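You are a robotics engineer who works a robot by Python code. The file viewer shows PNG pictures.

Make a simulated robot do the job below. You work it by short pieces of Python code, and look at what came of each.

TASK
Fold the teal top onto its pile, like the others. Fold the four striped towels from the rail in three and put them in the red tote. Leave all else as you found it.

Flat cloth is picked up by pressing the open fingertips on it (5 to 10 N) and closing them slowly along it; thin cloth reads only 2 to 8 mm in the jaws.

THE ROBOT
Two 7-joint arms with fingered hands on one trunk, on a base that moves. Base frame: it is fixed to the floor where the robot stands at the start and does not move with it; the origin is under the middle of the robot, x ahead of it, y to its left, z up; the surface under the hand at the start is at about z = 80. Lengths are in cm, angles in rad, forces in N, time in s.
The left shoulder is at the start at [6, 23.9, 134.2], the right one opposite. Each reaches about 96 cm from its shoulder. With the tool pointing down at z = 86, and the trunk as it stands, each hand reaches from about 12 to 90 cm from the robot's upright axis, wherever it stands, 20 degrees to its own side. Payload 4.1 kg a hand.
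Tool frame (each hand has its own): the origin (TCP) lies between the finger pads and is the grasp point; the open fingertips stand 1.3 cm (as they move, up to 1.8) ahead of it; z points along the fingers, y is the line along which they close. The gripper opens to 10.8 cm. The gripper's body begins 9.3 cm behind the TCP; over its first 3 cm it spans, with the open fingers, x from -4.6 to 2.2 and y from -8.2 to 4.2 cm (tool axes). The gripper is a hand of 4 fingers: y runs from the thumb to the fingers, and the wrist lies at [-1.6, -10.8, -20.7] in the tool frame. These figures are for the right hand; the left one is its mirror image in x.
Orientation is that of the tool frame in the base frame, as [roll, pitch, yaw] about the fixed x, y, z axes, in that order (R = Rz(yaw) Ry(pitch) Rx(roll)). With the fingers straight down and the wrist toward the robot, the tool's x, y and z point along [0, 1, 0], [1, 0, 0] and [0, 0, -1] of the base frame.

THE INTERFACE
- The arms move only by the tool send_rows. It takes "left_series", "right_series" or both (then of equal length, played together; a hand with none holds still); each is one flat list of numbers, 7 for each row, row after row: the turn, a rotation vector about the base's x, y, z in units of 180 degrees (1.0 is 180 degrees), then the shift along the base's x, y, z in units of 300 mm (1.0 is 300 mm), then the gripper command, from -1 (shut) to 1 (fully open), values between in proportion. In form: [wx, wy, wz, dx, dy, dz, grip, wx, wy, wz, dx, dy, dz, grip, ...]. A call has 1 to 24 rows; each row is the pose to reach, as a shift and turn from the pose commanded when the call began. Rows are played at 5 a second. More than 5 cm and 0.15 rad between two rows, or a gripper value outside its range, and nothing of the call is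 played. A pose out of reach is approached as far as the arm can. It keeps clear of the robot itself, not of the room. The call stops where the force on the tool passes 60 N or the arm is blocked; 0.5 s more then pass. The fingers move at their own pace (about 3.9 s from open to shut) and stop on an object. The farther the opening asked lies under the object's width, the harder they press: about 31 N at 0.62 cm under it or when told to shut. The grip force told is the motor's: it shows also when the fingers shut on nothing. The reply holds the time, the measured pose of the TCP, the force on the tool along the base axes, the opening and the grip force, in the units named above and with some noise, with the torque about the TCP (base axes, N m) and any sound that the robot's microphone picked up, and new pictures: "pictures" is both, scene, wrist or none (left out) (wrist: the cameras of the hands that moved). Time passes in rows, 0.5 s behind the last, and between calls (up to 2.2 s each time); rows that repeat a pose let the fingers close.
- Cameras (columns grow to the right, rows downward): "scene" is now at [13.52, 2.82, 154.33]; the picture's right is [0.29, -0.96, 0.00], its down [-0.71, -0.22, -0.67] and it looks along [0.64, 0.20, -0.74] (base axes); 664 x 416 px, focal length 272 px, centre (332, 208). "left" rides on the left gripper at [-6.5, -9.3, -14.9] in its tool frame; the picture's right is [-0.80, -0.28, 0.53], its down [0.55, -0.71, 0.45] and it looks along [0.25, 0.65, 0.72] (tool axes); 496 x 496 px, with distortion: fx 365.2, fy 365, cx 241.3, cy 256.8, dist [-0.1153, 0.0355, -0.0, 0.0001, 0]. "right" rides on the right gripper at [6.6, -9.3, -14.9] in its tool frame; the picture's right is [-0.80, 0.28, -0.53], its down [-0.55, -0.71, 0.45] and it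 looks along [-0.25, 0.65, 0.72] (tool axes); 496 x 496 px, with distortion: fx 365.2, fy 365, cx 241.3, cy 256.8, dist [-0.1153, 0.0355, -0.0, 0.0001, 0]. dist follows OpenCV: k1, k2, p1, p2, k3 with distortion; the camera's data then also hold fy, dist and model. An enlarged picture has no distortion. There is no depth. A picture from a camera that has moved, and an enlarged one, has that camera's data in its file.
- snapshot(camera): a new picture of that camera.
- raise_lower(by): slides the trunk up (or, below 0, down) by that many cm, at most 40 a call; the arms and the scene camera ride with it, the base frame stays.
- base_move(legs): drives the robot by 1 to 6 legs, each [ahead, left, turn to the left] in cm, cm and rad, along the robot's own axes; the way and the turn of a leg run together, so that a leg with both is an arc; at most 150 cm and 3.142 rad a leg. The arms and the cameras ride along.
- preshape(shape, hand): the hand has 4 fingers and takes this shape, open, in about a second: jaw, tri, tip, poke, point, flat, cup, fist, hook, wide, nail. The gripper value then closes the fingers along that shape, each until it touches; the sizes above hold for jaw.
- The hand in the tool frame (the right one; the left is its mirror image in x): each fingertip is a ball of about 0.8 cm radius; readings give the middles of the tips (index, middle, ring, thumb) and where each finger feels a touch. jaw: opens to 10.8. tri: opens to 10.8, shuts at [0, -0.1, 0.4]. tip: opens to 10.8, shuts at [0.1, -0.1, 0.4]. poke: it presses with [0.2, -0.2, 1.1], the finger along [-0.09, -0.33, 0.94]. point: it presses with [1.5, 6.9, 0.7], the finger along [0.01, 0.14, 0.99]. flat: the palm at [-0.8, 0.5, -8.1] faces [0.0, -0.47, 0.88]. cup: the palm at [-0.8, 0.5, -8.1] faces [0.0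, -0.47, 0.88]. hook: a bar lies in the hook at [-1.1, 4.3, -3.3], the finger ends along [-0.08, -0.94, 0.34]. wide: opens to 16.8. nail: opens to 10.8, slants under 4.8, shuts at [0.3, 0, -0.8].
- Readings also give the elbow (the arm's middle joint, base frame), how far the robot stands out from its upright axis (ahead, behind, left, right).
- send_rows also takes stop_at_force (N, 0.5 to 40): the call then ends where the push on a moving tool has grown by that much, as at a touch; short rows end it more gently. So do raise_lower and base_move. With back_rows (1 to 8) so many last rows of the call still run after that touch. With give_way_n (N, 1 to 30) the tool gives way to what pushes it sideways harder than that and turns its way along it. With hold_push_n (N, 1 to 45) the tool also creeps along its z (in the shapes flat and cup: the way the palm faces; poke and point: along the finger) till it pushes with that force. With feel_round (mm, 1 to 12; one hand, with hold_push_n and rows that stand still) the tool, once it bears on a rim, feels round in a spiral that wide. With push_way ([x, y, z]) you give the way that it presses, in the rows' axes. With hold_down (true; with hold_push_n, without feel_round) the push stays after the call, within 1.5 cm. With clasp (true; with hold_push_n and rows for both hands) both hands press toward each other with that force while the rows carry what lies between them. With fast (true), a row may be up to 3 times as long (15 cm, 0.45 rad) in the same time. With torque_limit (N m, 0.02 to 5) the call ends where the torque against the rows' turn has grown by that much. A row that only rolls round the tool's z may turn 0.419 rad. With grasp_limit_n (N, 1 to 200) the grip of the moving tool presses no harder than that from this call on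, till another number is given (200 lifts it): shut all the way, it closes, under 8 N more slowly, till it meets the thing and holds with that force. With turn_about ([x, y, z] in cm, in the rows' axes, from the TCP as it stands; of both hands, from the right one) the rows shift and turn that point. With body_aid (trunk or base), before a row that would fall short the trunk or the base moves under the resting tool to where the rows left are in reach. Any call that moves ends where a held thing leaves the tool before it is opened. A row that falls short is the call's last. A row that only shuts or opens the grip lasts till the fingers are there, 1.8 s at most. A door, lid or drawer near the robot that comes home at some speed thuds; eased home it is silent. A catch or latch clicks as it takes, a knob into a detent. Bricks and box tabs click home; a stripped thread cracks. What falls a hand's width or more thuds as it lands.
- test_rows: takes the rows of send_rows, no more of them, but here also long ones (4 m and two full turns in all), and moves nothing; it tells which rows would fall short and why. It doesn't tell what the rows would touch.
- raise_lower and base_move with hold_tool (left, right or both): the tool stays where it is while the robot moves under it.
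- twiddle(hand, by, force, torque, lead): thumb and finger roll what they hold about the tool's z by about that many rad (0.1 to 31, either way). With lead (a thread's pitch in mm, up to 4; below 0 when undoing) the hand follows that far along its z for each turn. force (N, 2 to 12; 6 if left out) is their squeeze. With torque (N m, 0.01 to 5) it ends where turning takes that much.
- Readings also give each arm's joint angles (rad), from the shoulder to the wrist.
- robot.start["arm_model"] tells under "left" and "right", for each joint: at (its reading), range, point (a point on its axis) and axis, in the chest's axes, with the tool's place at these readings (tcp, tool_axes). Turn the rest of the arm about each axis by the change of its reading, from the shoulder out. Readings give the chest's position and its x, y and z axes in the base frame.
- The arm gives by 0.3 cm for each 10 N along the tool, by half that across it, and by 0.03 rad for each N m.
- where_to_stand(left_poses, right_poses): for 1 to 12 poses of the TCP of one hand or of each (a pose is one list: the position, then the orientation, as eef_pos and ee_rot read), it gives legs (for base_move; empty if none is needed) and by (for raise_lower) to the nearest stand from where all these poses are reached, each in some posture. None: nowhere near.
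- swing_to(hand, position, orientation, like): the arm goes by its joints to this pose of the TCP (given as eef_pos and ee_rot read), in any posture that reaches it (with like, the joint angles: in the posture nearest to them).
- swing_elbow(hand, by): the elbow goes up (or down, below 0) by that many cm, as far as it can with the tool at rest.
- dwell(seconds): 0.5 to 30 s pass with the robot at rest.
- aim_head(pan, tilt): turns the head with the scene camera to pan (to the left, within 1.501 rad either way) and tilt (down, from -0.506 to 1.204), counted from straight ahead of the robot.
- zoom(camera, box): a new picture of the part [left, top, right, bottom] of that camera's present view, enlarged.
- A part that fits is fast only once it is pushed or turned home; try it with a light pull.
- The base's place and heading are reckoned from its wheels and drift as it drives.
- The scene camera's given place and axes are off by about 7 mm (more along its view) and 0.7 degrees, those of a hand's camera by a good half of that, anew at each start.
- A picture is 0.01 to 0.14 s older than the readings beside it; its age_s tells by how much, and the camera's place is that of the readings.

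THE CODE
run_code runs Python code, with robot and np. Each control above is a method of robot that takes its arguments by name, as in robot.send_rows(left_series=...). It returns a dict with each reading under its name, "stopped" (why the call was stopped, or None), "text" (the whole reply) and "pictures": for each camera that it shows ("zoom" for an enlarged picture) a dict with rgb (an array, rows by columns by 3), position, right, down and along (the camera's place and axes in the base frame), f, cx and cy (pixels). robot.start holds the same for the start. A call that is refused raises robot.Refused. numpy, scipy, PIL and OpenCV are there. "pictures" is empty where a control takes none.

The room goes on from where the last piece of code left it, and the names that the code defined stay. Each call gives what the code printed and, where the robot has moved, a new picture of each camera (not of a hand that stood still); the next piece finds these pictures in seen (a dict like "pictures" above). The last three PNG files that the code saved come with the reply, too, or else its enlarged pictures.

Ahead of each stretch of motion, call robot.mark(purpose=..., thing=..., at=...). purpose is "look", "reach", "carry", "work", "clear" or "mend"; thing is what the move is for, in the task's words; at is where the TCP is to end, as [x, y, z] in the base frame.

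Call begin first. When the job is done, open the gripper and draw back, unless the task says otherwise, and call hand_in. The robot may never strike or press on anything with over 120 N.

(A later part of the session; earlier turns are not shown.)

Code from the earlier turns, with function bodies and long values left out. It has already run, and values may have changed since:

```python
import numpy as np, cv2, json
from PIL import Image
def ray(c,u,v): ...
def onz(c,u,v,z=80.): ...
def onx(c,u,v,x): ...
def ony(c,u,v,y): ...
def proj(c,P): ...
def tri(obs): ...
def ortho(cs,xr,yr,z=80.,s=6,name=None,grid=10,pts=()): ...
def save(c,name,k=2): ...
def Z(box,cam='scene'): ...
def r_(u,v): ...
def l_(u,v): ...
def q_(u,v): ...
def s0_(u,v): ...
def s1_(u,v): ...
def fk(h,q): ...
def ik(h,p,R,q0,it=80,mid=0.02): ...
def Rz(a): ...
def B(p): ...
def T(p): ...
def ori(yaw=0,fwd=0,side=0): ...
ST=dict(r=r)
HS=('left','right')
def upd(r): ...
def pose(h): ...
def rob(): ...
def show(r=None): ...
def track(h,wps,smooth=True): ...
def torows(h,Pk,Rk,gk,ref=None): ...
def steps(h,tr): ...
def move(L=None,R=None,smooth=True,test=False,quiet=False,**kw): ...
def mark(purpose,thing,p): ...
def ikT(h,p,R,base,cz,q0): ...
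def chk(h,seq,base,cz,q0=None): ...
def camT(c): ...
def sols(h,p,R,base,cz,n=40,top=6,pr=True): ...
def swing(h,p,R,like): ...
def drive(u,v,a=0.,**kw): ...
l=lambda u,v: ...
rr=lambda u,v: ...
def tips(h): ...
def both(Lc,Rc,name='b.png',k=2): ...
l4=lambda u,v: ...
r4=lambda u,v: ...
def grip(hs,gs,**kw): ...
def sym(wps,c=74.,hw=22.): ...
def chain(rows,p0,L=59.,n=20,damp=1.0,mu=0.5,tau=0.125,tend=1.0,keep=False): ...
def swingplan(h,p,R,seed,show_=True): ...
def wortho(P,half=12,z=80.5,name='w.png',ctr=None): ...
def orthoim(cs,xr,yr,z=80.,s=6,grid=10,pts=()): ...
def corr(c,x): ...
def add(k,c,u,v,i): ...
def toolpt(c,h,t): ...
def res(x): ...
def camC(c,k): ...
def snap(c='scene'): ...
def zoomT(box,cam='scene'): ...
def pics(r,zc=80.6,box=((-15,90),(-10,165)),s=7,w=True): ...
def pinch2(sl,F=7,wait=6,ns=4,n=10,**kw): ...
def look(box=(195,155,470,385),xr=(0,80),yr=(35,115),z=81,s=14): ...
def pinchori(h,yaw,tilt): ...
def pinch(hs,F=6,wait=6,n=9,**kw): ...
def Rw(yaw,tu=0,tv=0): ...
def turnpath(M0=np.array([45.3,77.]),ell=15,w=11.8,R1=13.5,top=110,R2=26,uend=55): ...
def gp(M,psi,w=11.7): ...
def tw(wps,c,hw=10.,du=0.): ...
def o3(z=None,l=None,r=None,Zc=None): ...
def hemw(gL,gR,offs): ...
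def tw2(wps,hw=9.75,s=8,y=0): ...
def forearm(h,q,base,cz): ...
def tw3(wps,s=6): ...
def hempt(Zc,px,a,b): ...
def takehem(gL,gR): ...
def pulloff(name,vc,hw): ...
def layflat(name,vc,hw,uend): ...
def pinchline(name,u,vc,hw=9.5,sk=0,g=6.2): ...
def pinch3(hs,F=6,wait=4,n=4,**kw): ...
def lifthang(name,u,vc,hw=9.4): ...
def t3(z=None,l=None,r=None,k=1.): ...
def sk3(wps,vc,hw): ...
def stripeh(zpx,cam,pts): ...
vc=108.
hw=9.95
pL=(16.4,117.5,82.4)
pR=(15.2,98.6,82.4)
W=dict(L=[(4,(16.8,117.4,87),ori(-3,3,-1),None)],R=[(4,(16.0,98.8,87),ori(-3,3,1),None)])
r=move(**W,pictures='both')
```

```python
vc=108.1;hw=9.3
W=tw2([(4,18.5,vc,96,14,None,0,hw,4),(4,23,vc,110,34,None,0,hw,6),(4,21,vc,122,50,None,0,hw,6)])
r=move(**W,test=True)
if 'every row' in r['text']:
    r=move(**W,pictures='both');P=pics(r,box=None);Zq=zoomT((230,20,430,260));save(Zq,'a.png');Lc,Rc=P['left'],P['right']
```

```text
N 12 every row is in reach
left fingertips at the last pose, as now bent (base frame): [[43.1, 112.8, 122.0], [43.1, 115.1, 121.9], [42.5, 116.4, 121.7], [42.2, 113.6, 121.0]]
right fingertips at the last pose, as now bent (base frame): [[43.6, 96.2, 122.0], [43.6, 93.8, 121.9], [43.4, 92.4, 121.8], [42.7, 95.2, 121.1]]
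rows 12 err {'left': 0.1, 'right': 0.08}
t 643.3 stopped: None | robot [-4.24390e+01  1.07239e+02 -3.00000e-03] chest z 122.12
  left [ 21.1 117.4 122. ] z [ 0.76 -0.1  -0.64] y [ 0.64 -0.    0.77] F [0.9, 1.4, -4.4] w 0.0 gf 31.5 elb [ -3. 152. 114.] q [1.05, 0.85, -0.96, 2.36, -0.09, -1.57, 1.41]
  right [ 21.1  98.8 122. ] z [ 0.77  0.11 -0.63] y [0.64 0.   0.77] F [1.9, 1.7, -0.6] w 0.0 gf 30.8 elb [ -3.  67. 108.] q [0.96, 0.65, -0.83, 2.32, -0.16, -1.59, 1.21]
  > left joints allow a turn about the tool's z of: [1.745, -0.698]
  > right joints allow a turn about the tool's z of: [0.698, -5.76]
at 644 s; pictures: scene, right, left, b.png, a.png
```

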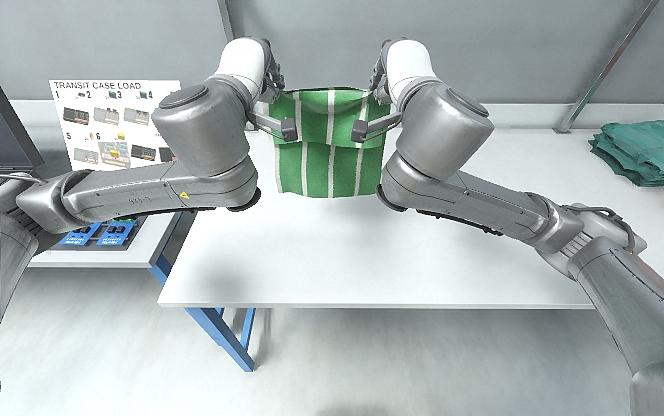

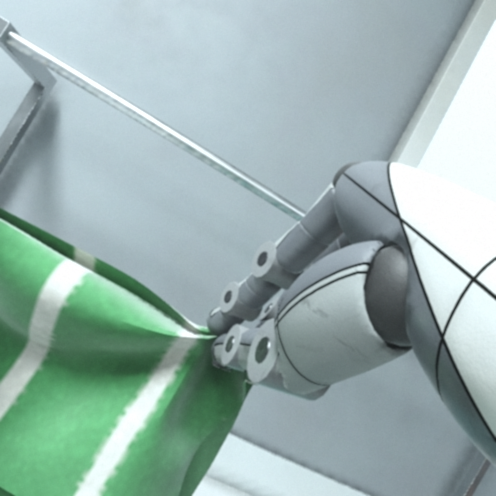

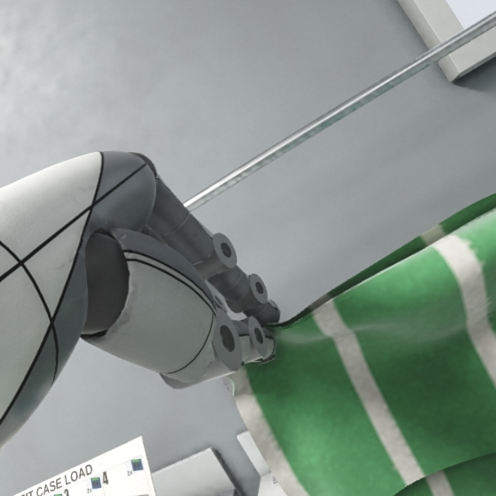

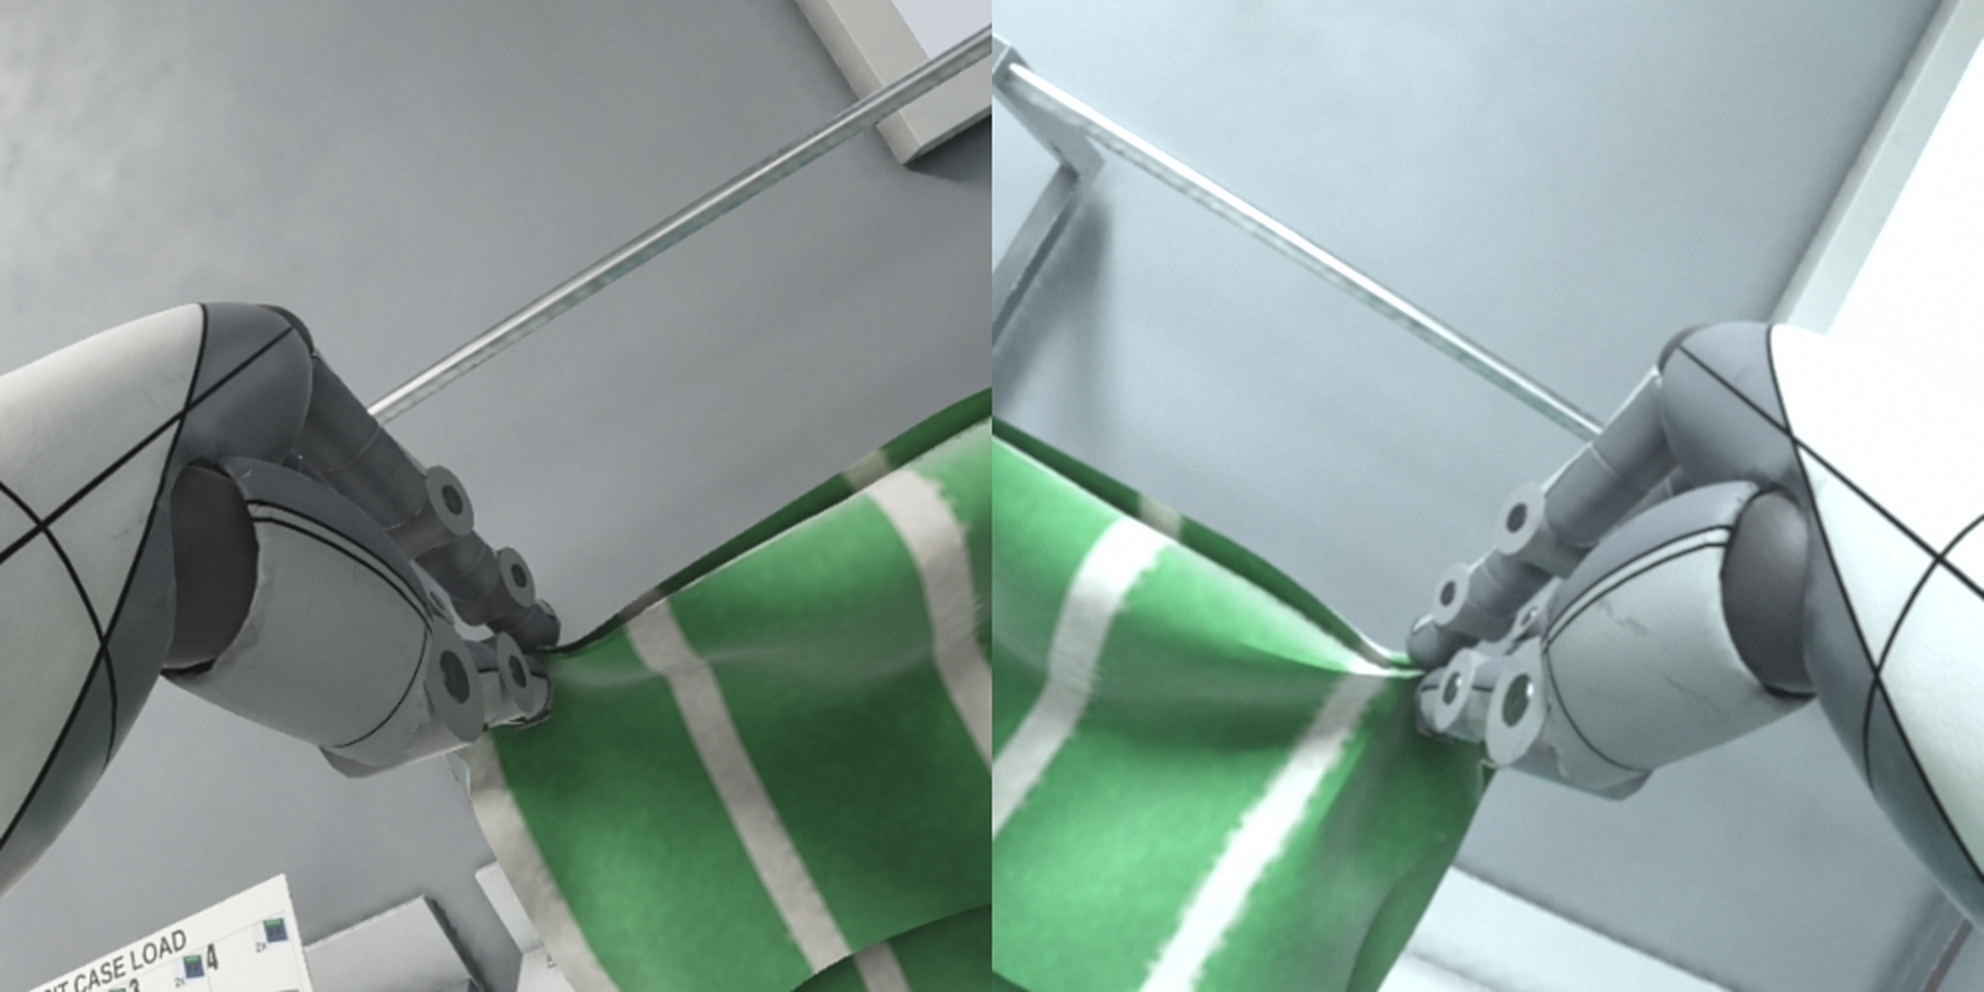

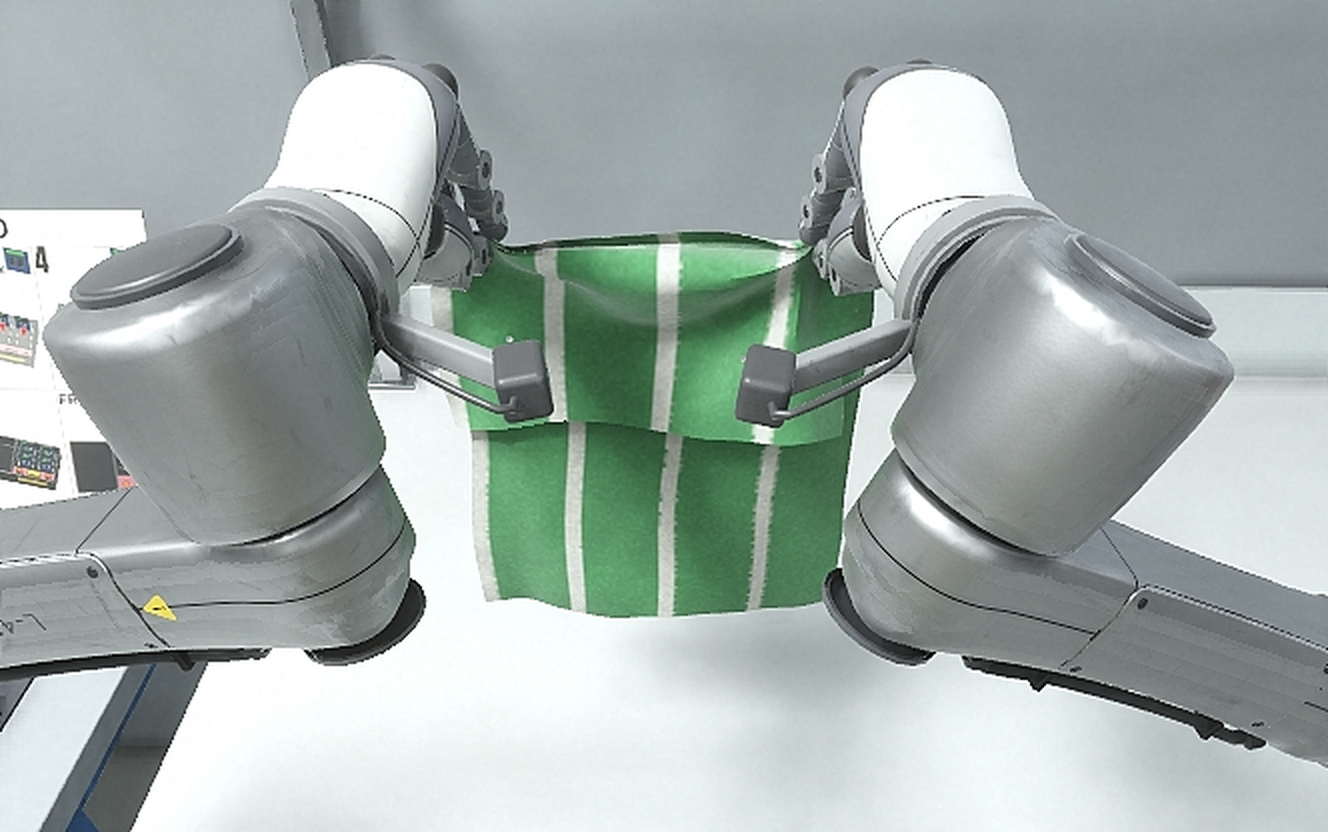

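```python
for nm,px in [('flapL',(452,424)),('flap2',(557,422)),('flap3',(661,431)),('flap4',(762,443)),('flapR',(843,438)),('tailL',(486,602)),('t2',(578,613)),('t3',(666,616)),('t4',(755,610))]:
    print(nm,[onx(Zq,px[0]/2,px[1]/2,u).round(1).tolist() for u in (20.5,22)])
print(o3((557,422),(832,962),None,Zq))
r=drive(-43.8,-27,0.)
S=snap();Image.fromarray(orthoim([S],(-5,45),(-58,4),z=88.9,s=16,grid=5)).save('o.png')
Zq=zoomT((230,60,440,300));save(Zq,'a.png')
```

```text
flapL [[20.5, 120.3, 110.9], [22.0, 120.7, 109.9]]
flap2 [[20.5, 114.1, 111.1], [22.0, 114.3, 110.1]]
flap3 [[20.5, 107.9, 110.5], [22.0, 107.9, 109.5]]
flap4 [[20.5, 101.7, 109.7], [22.0, 101.6, 108.7]]
flapR [[20.5, 96.9, 110.1], [22.0, 96.6, 109.2]]
tailL [[20.5, 120.3, 96.2], [22.0, 120.7, 94.8]]
t2 [[20.5, 113.8, 95.2], [22.0, 114.0, 93.8]]
t3 [[20.5, 107.5, 95.0], [22.0, 107.5, 93.5]]
t4 [[20.5, 101.1, 95.7], [22.0, 100.9, 94.2]]
(array([ 20.77, 114.02, 110.95]), [0.09, 0.09])
t 652.2 stopped: None | robot [-4.2754e+01 -2.5053e+01  2.2000e-02] chest z 122.11
  left [ 20.8 -13.  121.9] z [ 0.76 -0.09 -0.64] y [0.64 0.01 0.77] F [2.5, -0.2, -1.4] w 0.0 gf 31.3 elb [ -4.  21. 114.] q [1.05, 0.85, -0.96, 2.36, -0.09, -1.57, 1.41]
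  right [ 21.3 -31.6 122. ] z [ 0.76  0.13 -0.63] y [0.64 0.02 0.77] F [2.2, 0.6, -0.9] w 0.0 gf 31.0 elb [ -2. -64. 108.] q [0.96, 0.65, -0.83, 2.32, -0.16, -1.59, 1.21]
at 652 s; pictures: scene, right, left, o.png, a.png
```

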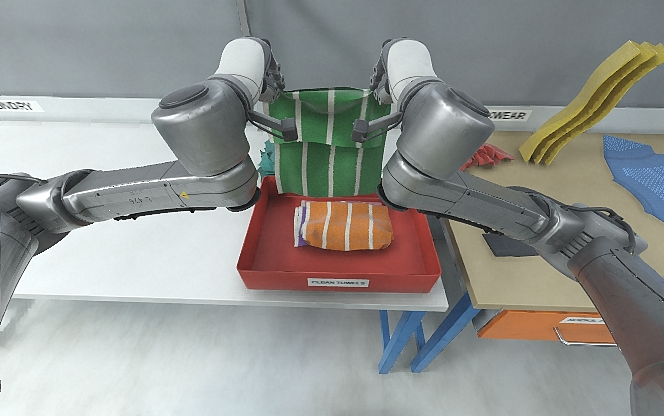

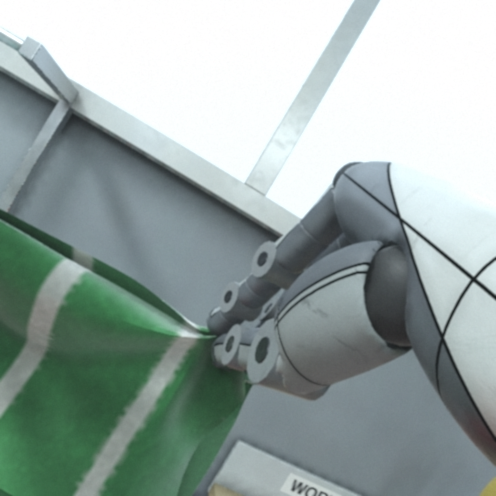

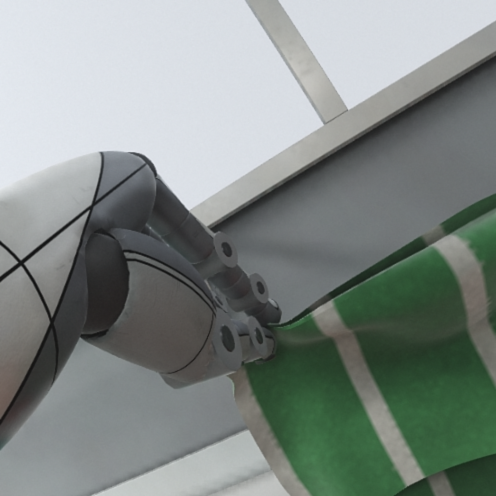

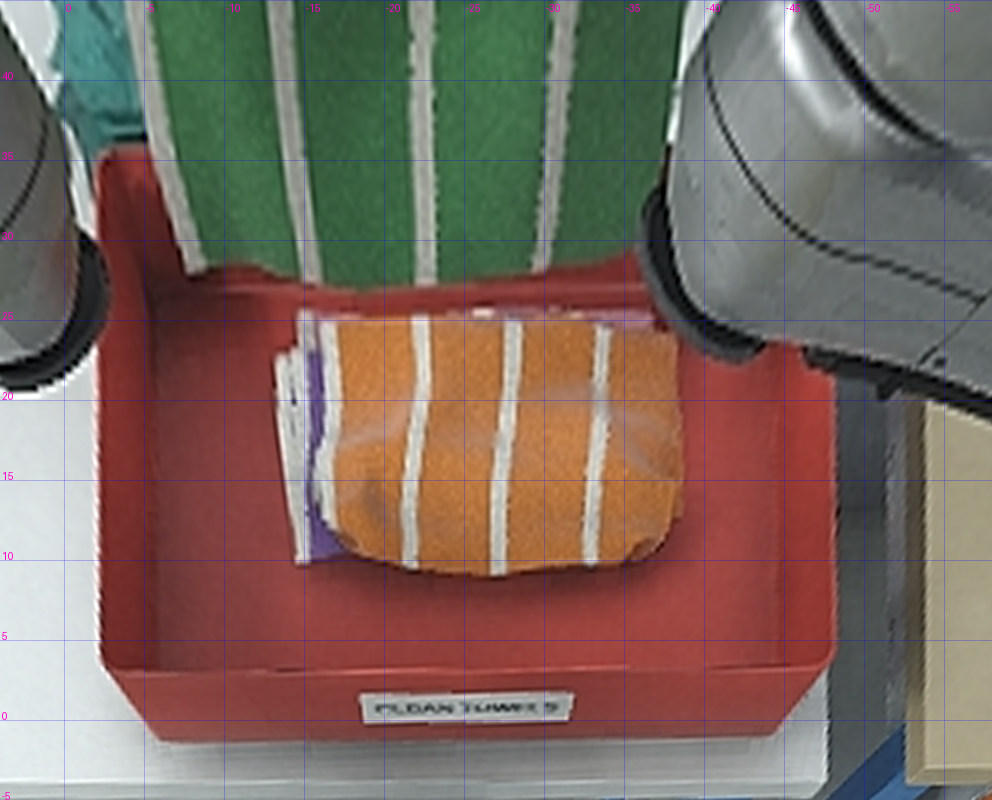

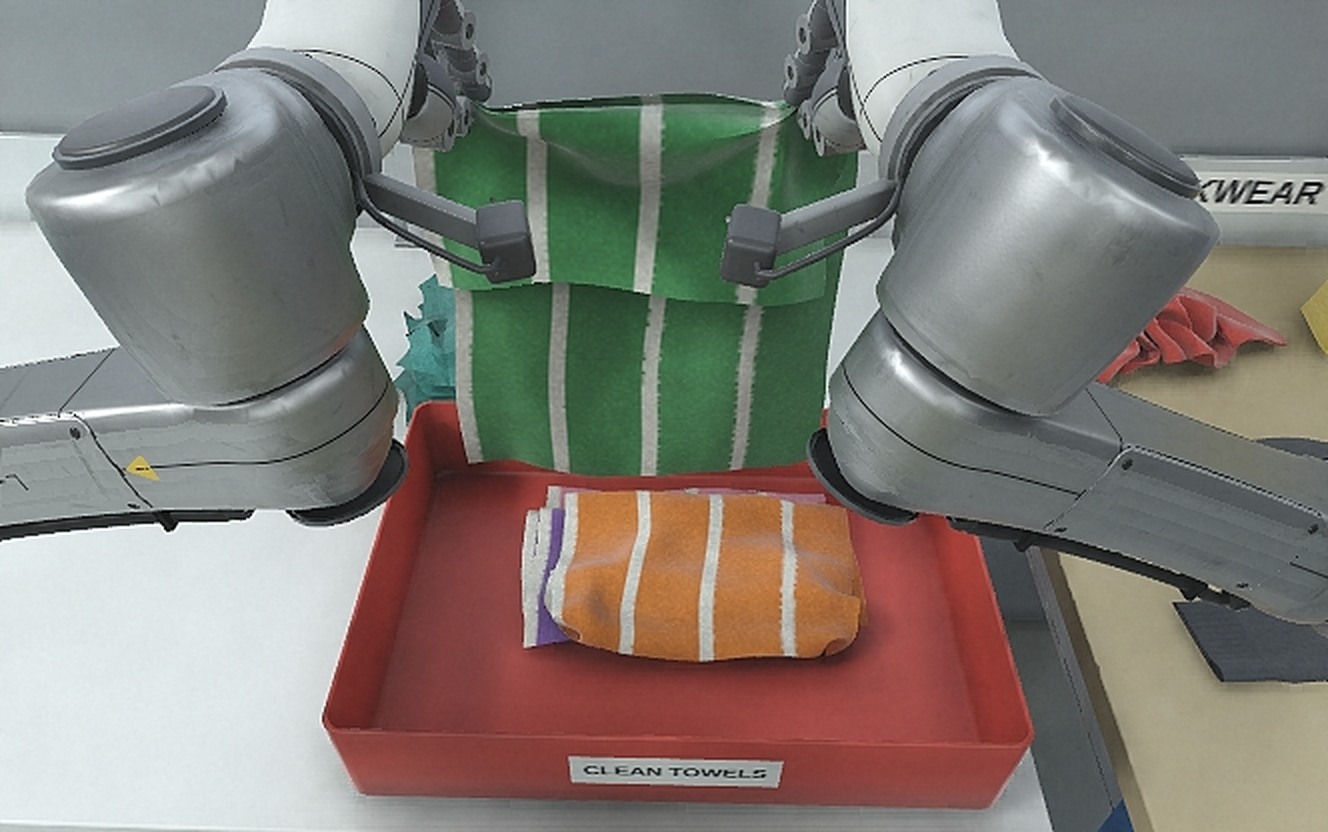

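```python
vc=-27.1;hw=9.3
mark('work','green striped towel',(19.5,vc,88))
W=tw2([(7,12.6,vc,114.0,42,None),(3,15.3,vc,111.9,37,None),(4,21.3,vc,109,30,None),(5,28.6,vc,103.5,22,None),(3,30.0,vc,99.2,17,None)],hw=hw,s=6)
r=move(**W,test=True)
if 'every row' in r['text']:
    r=move(**W,pictures='both');P=pics(r,box=None)
    Za=look((225,135,445,295),xr=(0,45),yr=(-52,-2),z=85,s=16)
```

```text
N 22 right hand would fall short: row 7 (row 7: the arm would meet the robot's body; short by 0.5 cm and 0.017 rad; another posture of the arm reaches the last pose; with body_aid the robot looks for a place from which the rows are in reach)
left fingertips at the last pose, as now bent (base frame): [[56.3, -22.2, 99.0], [56.3, -19.8, 98.8], [55.7, -18.4, 98.9], [55.2, -21.3, 98.6]]
right fingertips at the last pose, as now bent (base frame): [[56.8, -38.7, 99.0], [56.9, -41.0, 98.9], [56.6, -42.5, 98.9], [55.7, -39.6, 98.7]]
at 652 s; pictures: scene
```

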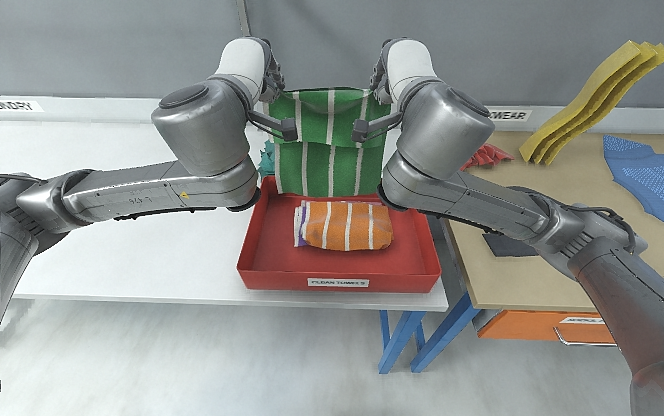

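```python
W=tw2([(7,13.6,vc,113.3,40,None),(2,15.6,vc,111.7,36,None),(4,21.3,vc,109,30,None),(5,28.6,vc,103.5,22,None),(3,30.0,vc,99.2,17,None)],hw=hw,s=6)
r=move(**W,test=True)
if 'every row' in r['text']:
    r=move(**W,pictures='both');P=pics(r,box=None)
    Za=look((225,135,445,295),xr=(0,45),yr=(-52,-2),z=85,s=16)
```

```text
N 21 every row is in reach
left fingertips at the last pose, as now bent (base frame): [[56.3, -22.2, 99.0], [56.3, -19.8, 98.8], [55.7, -18.4, 98.9], [55.2, -21.3, 98.6]]
right fingertips at the last pose, as now bent (base frame): [[56.8, -38.7, 99.0], [56.9, -41.0, 98.9], [56.6, -42.5, 98.9], [55.7, -39.6, 98.7]]
rows 21 err {'left': 0.07, 'right': 0.04}
t 657.0 stopped: None | robot [-4.2754e+01 -2.5043e+01  2.2000e-02] chest z 122.2
  left [ 29.9 -17.8  99.2] z [ 0.29 -0.1  -0.95] y [0.96 0.   0.29] F [-0.8, 0.1, -0.1] w 0.0 gf 31.1 elb [ -3.  15. 108.] q [0.98, 0.62, -1.03, 1.86, 0.29, -1.34, 1.34]
  right [ 30.  -36.4  99.2] z [ 0.29  0.11 -0.95] y [ 0.96 -0.    0.29] F [0.3, 0.0, -1.3] w 0.0 gf 31.5 elb [ -9. -54.  94.] q [0.64, 0.27, -0.4, 1.87, 0.06, -1.47, 0.69]
  > left joints allow a turn about the tool's z of: [1.222, -1.047]
  > right joints allow a turn about the tool's z of: [0.698, -4.189]
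at 657 s; pictures: scene, right, left, b.png, a.png, o.png
```

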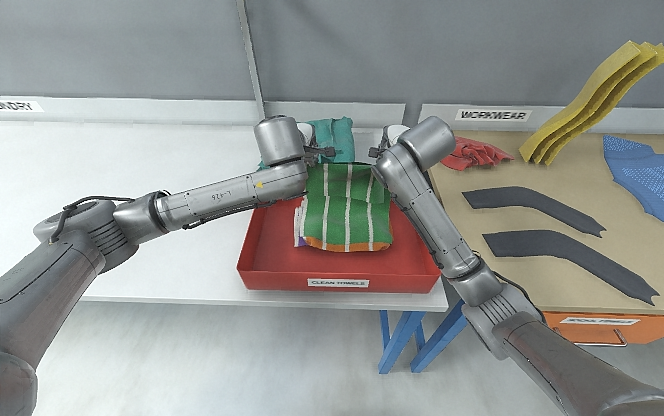

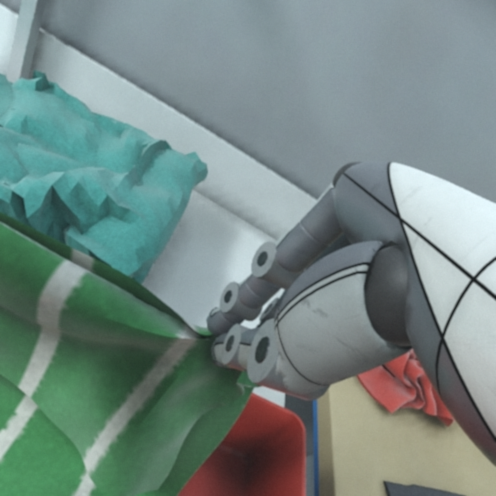

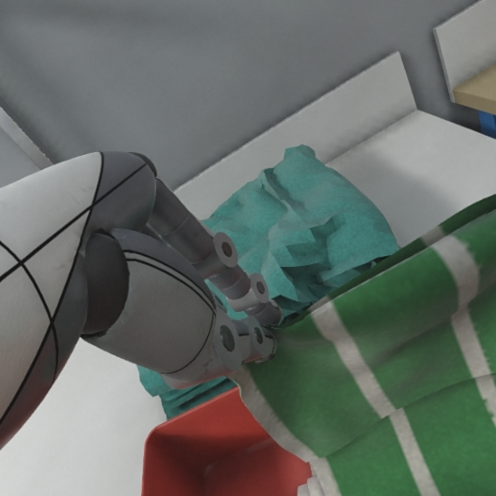

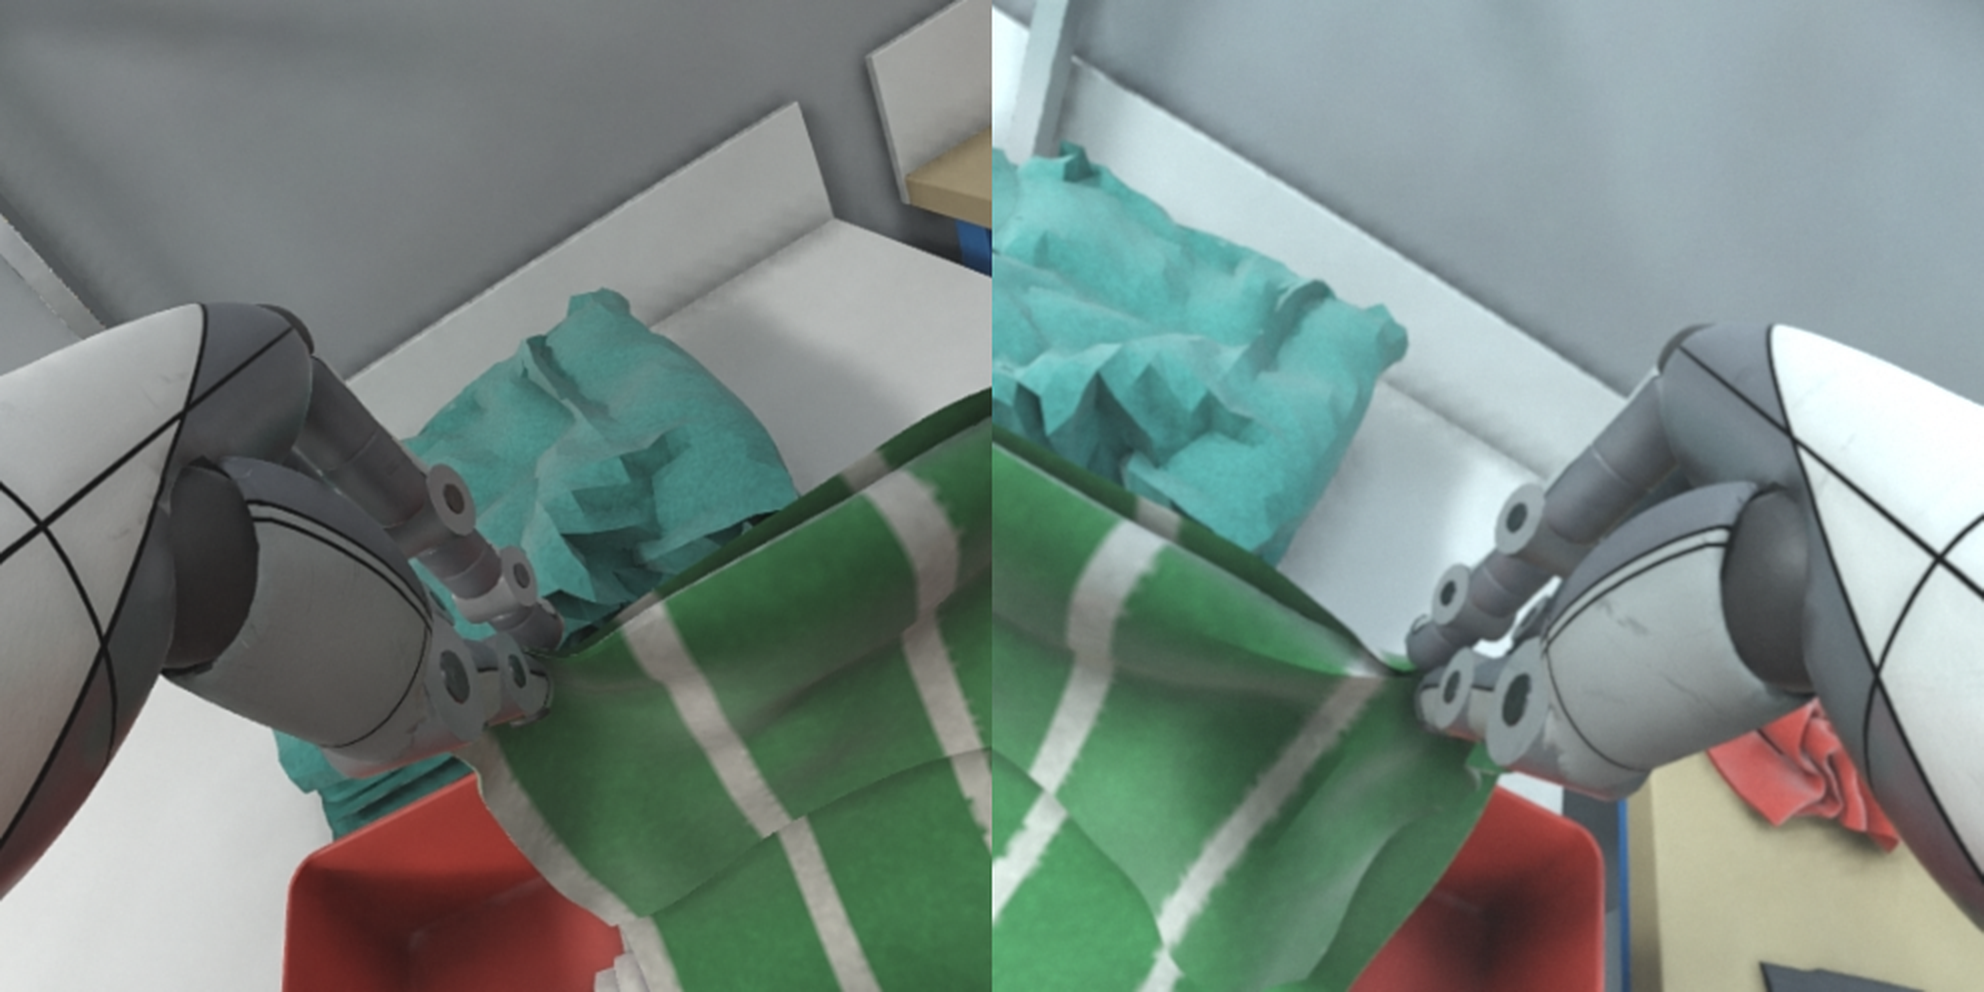

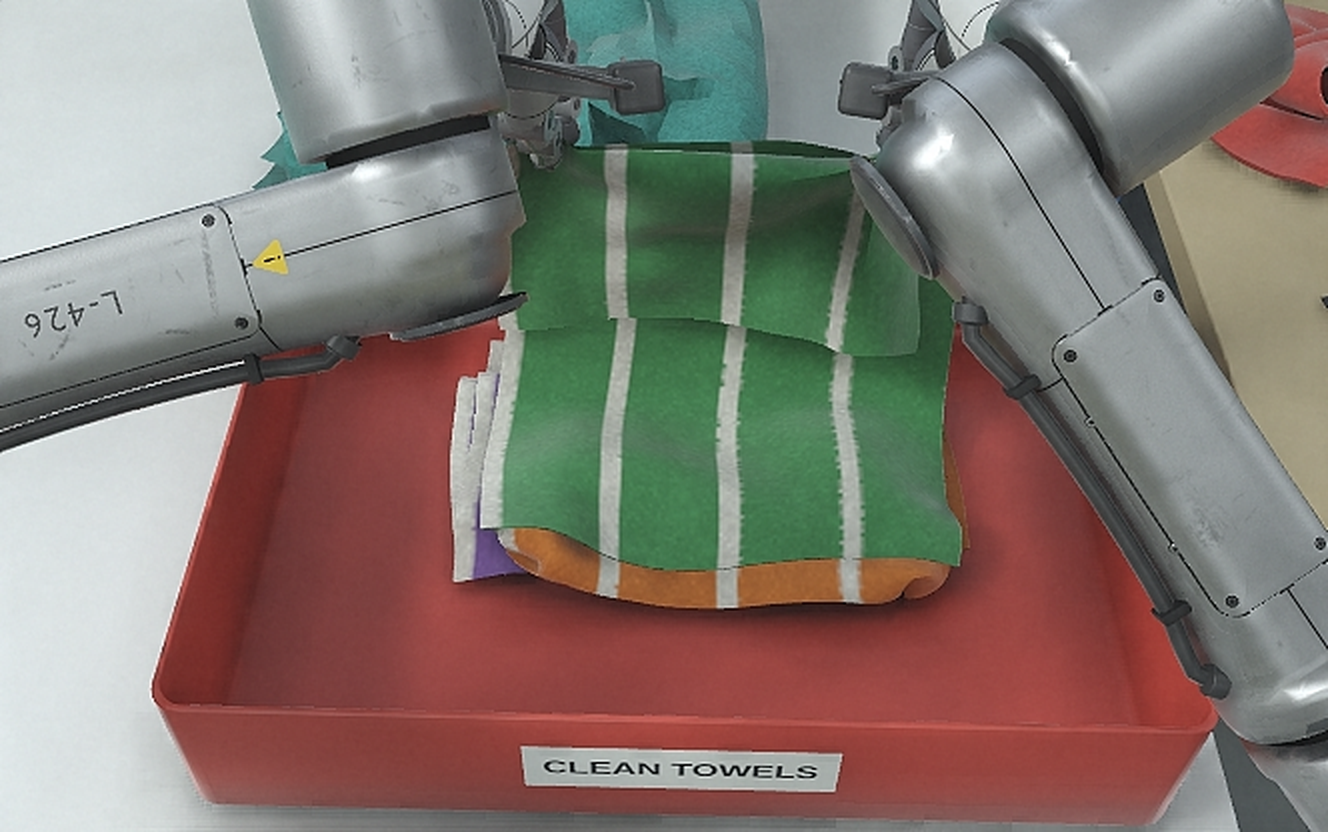

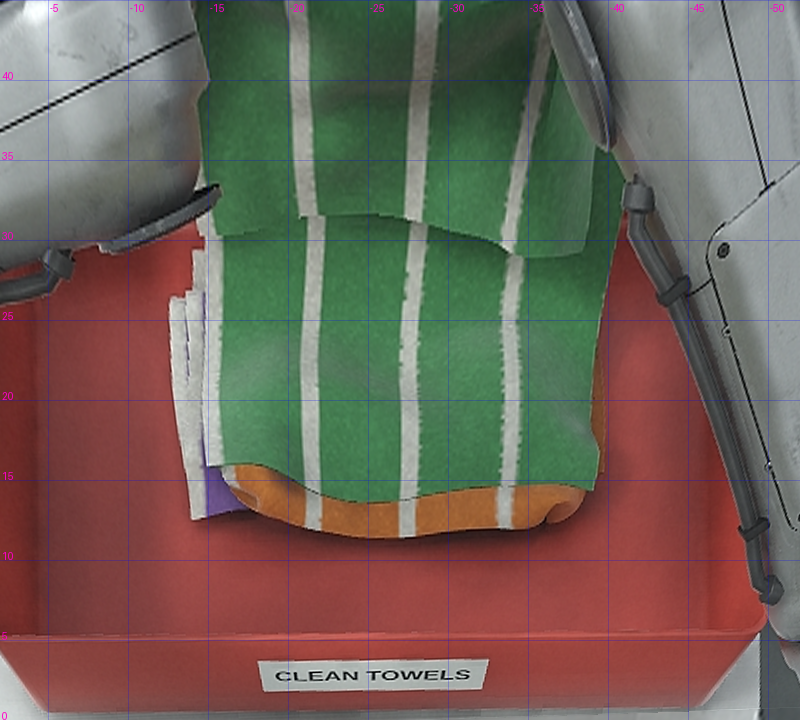

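```python
q=np.array(ST['r']['right_joint angles'])
def ik0(h,p,Rm,q0):
    b=rob();M=Rz(-b[2]);o=np.array([b[0]+0.25,b[1]+0.2,122.1]);q,ep,er,pts=ik(h,M@(np.array(p,float)-o),M@Rm,q0,mid=0.0);return q,ep,(pts@M)+o
for u,z,f in [(30,99.2,17),(29.7,96.5,15),(25.2,92,12),(19.5,88,10),(13,88.5,9)]:
    q,ep,pts=ik0('right',(u,vc-hw,z),ori(0,f,6),q);print(u,z,round(ep,2),q.round(2),pts[3:].round(0).tolist())
```

```text
30 99.2 0.0 [ 0.64  0.27 -0.41  1.85  0.06 -1.46  0.69] [[-9.0, -54.0, 94.0], [-1.0, -48.0, 99.0], [14.0, -40.0, 116.0], [18.0, -40.0, 112.0]]
29.7 96.5 0.0 [ 0.62  0.26 -0.42  1.82  0.06 -1.44  0.69] [[-9.0, -54.0, 93.0], [-1.0, -48.0, 98.0], [14.0, -40.0, 113.0], [18.0, -40.0, 110.0]]
25.2 92 0.0 [ 0.5   0.25 -0.45  1.91  0.03 -1.46  0.7 ] [[-13.0, -55.0, 91.0], [-5.0, -48.0, 94.0], [10.0, -40.0, 110.0], [15.0, -40.0, 106.0]]
19.5 88 0.0 [ 0.35  0.25 -0.5   2.02 -0.03 -1.47  0.72] [[-19.0, -55.0, 88.0], [-11.0, -49.0, 91.0], [5.0, -40.0, 106.0], [9.0, -40.0, 102.0]]
13 88.5 0.0 [ 0.25  0.25 -0.55  2.2  -0.09 -1.58  0.72] [[-23.0, -56.0, 86.0], [-15.0, -49.0, 91.0], [-1.0, -40.0, 107.0], [3.0, -40.0, 103.0]]
at 657 s; pictures: none, as the robot has not moved
```

```python
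W=tw2([(3,29.7,vc,96.6,14,None),(4,25.2,vc,92.0,10,None),(5,19.3,vc,88.0,7,None)],hw=hw,s=6)
r=move(**W,test=True)
if 'every row' in r['text']:
    r=move(**W,pictures='both');P=pics(r,box=None)
    Za=look((225,135,445,295),xr=(0,45),yr=(-52,-2),z=86,s=16)
```

```text
N 12 every row is in reach
left fingertips at the last pose, as now bent (base frame): [[45.7, -22.5, 87.7], [45.6, -20.1, 87.6], [45.0, -18.8, 87.8], [44.4, -21.6, 87.6]]
right fingertips at the last pose, as now bent (base frame): [[46.1, -39.0, 87.7], [46.0, -41.4, 87.6], [45.9, -42.9, 87.7], [45.0, -40.0, 87.6]]
rows 12 err {'left': 0.06, 'right': 0.06}
t 660.3 stopped: None | robot [-4.2754e+01 -2.5043e+01  2.2000e-02] chest z 122.11
  left [ 19.3 -17.7  88. ] z [ 0.12 -0.11 -0.99] y [0.99 0.   0.12] F [-0.7, -1.2, -0.9] w 0.0 gf 30.8 elb [ -8.  17. 101.] q [0.78, 0.63, -1.12, 2.02, 0.23, -1.42, 1.43]
  right [ 19.2 -36.4  88. ] z [ 0.12  0.1  -0.99] y [ 0.99 -0.    0.12] F [-1.0, -0.4, -0.4] w 0.0 gf 30.7 elb [-18. -55.  88.] q [0.37, 0.25, -0.49, 2.03, 0.01, -1.54, 0.72]
  > left joints allow a turn about the tool's z of: [1.222, -0.873]
  > right joints allow a turn about the tool's z of: [0.698, -4.363]
at 660 s; pictures: scene, right, left, b.png, a.png, o.png
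```

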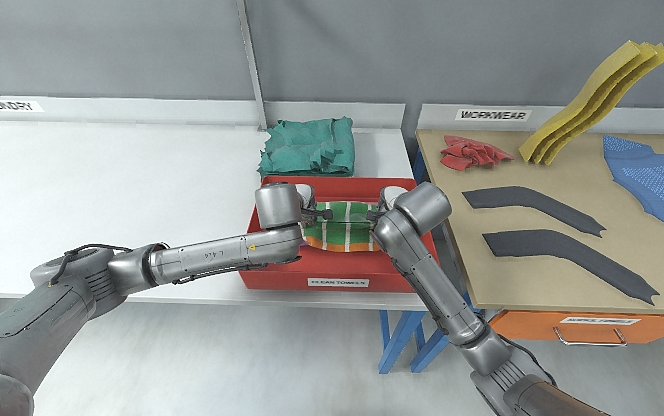

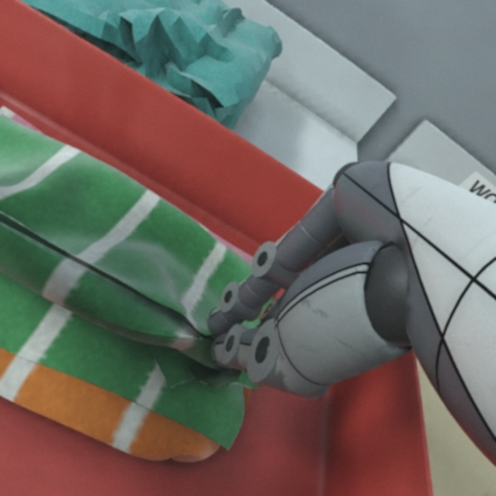

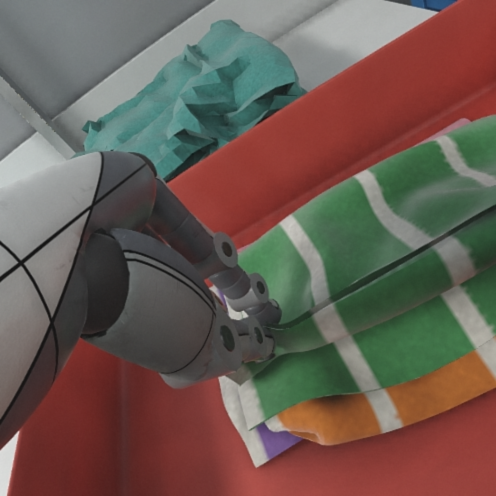

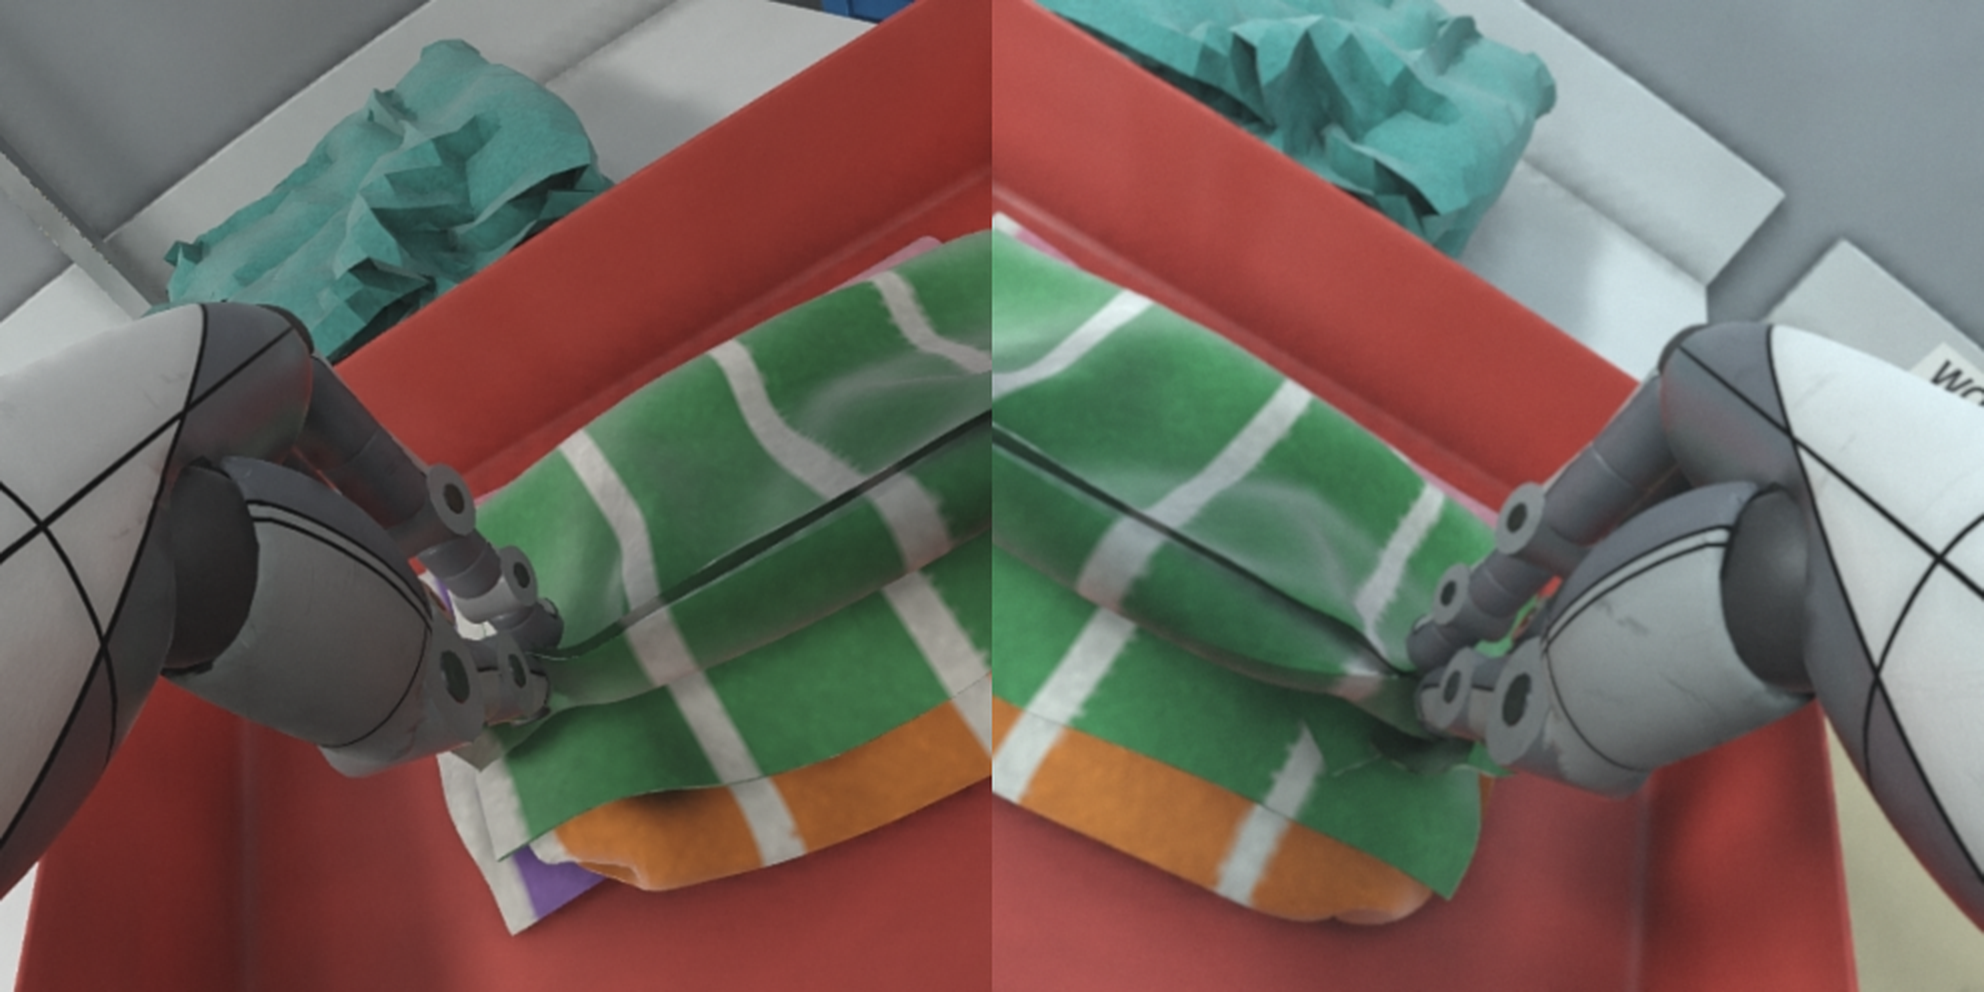

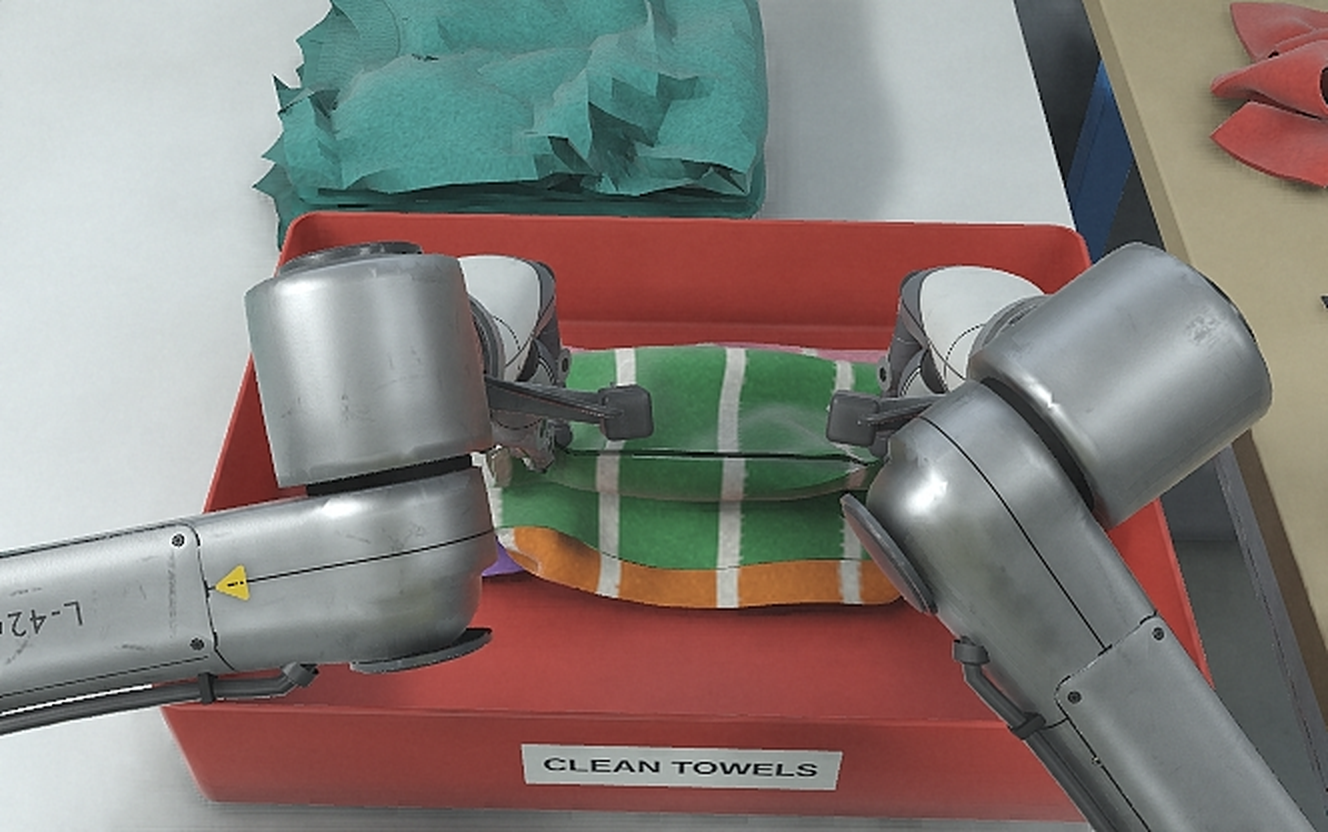

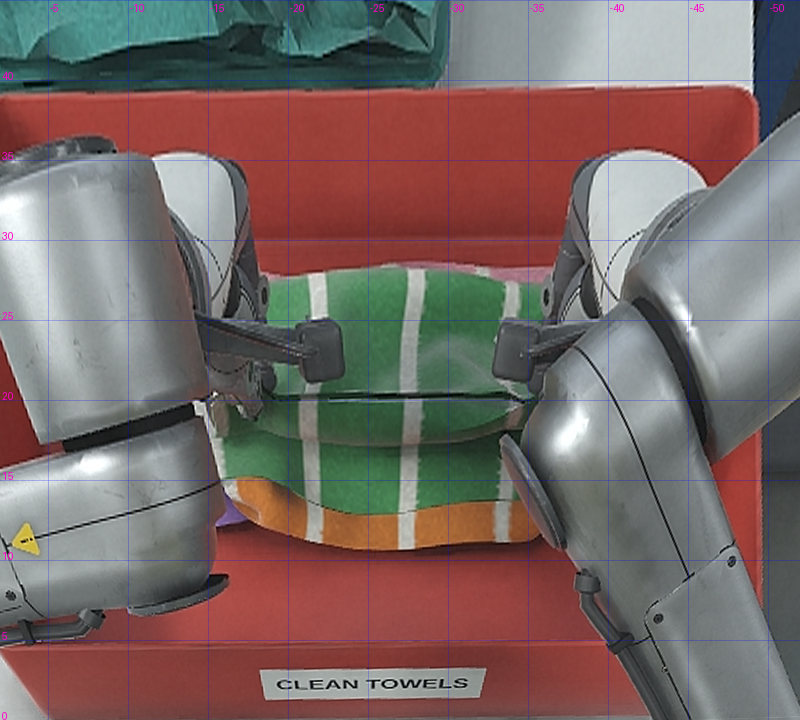

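```python
Lc,Rc=P['left'],P['right'];Zq=Za
for a in [((735,347),(728,345),(1300,385)),((625,349),(570,438),(1140,295)),((844,363),(885,277),(1435,485)),((729,569),(975,685),(1035,717)),((610,559),(752,781),None),((852,558),None,(1275,815)),((481,527),(498,860),None),((731,499),(930,560),(1100,607))]:
    print(t3(*a,k=.5))
```

```text
(array([ 28.56, -28.2 ,  85.3 ]), [0.26, 0.22, 0.04])
(array([ 28.69, -21.85,  84.98]), [0.08, 0.05, 0.06])
(array([ 28.38, -34.27,  84.54]), [0.16, 0.22, 0.12])
(array([ 15.17, -27.68,  82.93]), [0.07, 0.03, 0.1])
(array([ 15.57, -21.65,  82.86]), [0.09, 0.09])
(array([ 15.55, -33.99,  83.56]), [0.01, 0.01])
(array([ 15.83, -15.04,  84.81]), [0.09, 0.09])
(array([ 16.93, -27.81,  86.3 ]), [0.15, 0.06, 0.1])
at 660 s; pictures: none, as the robot has not moved
```

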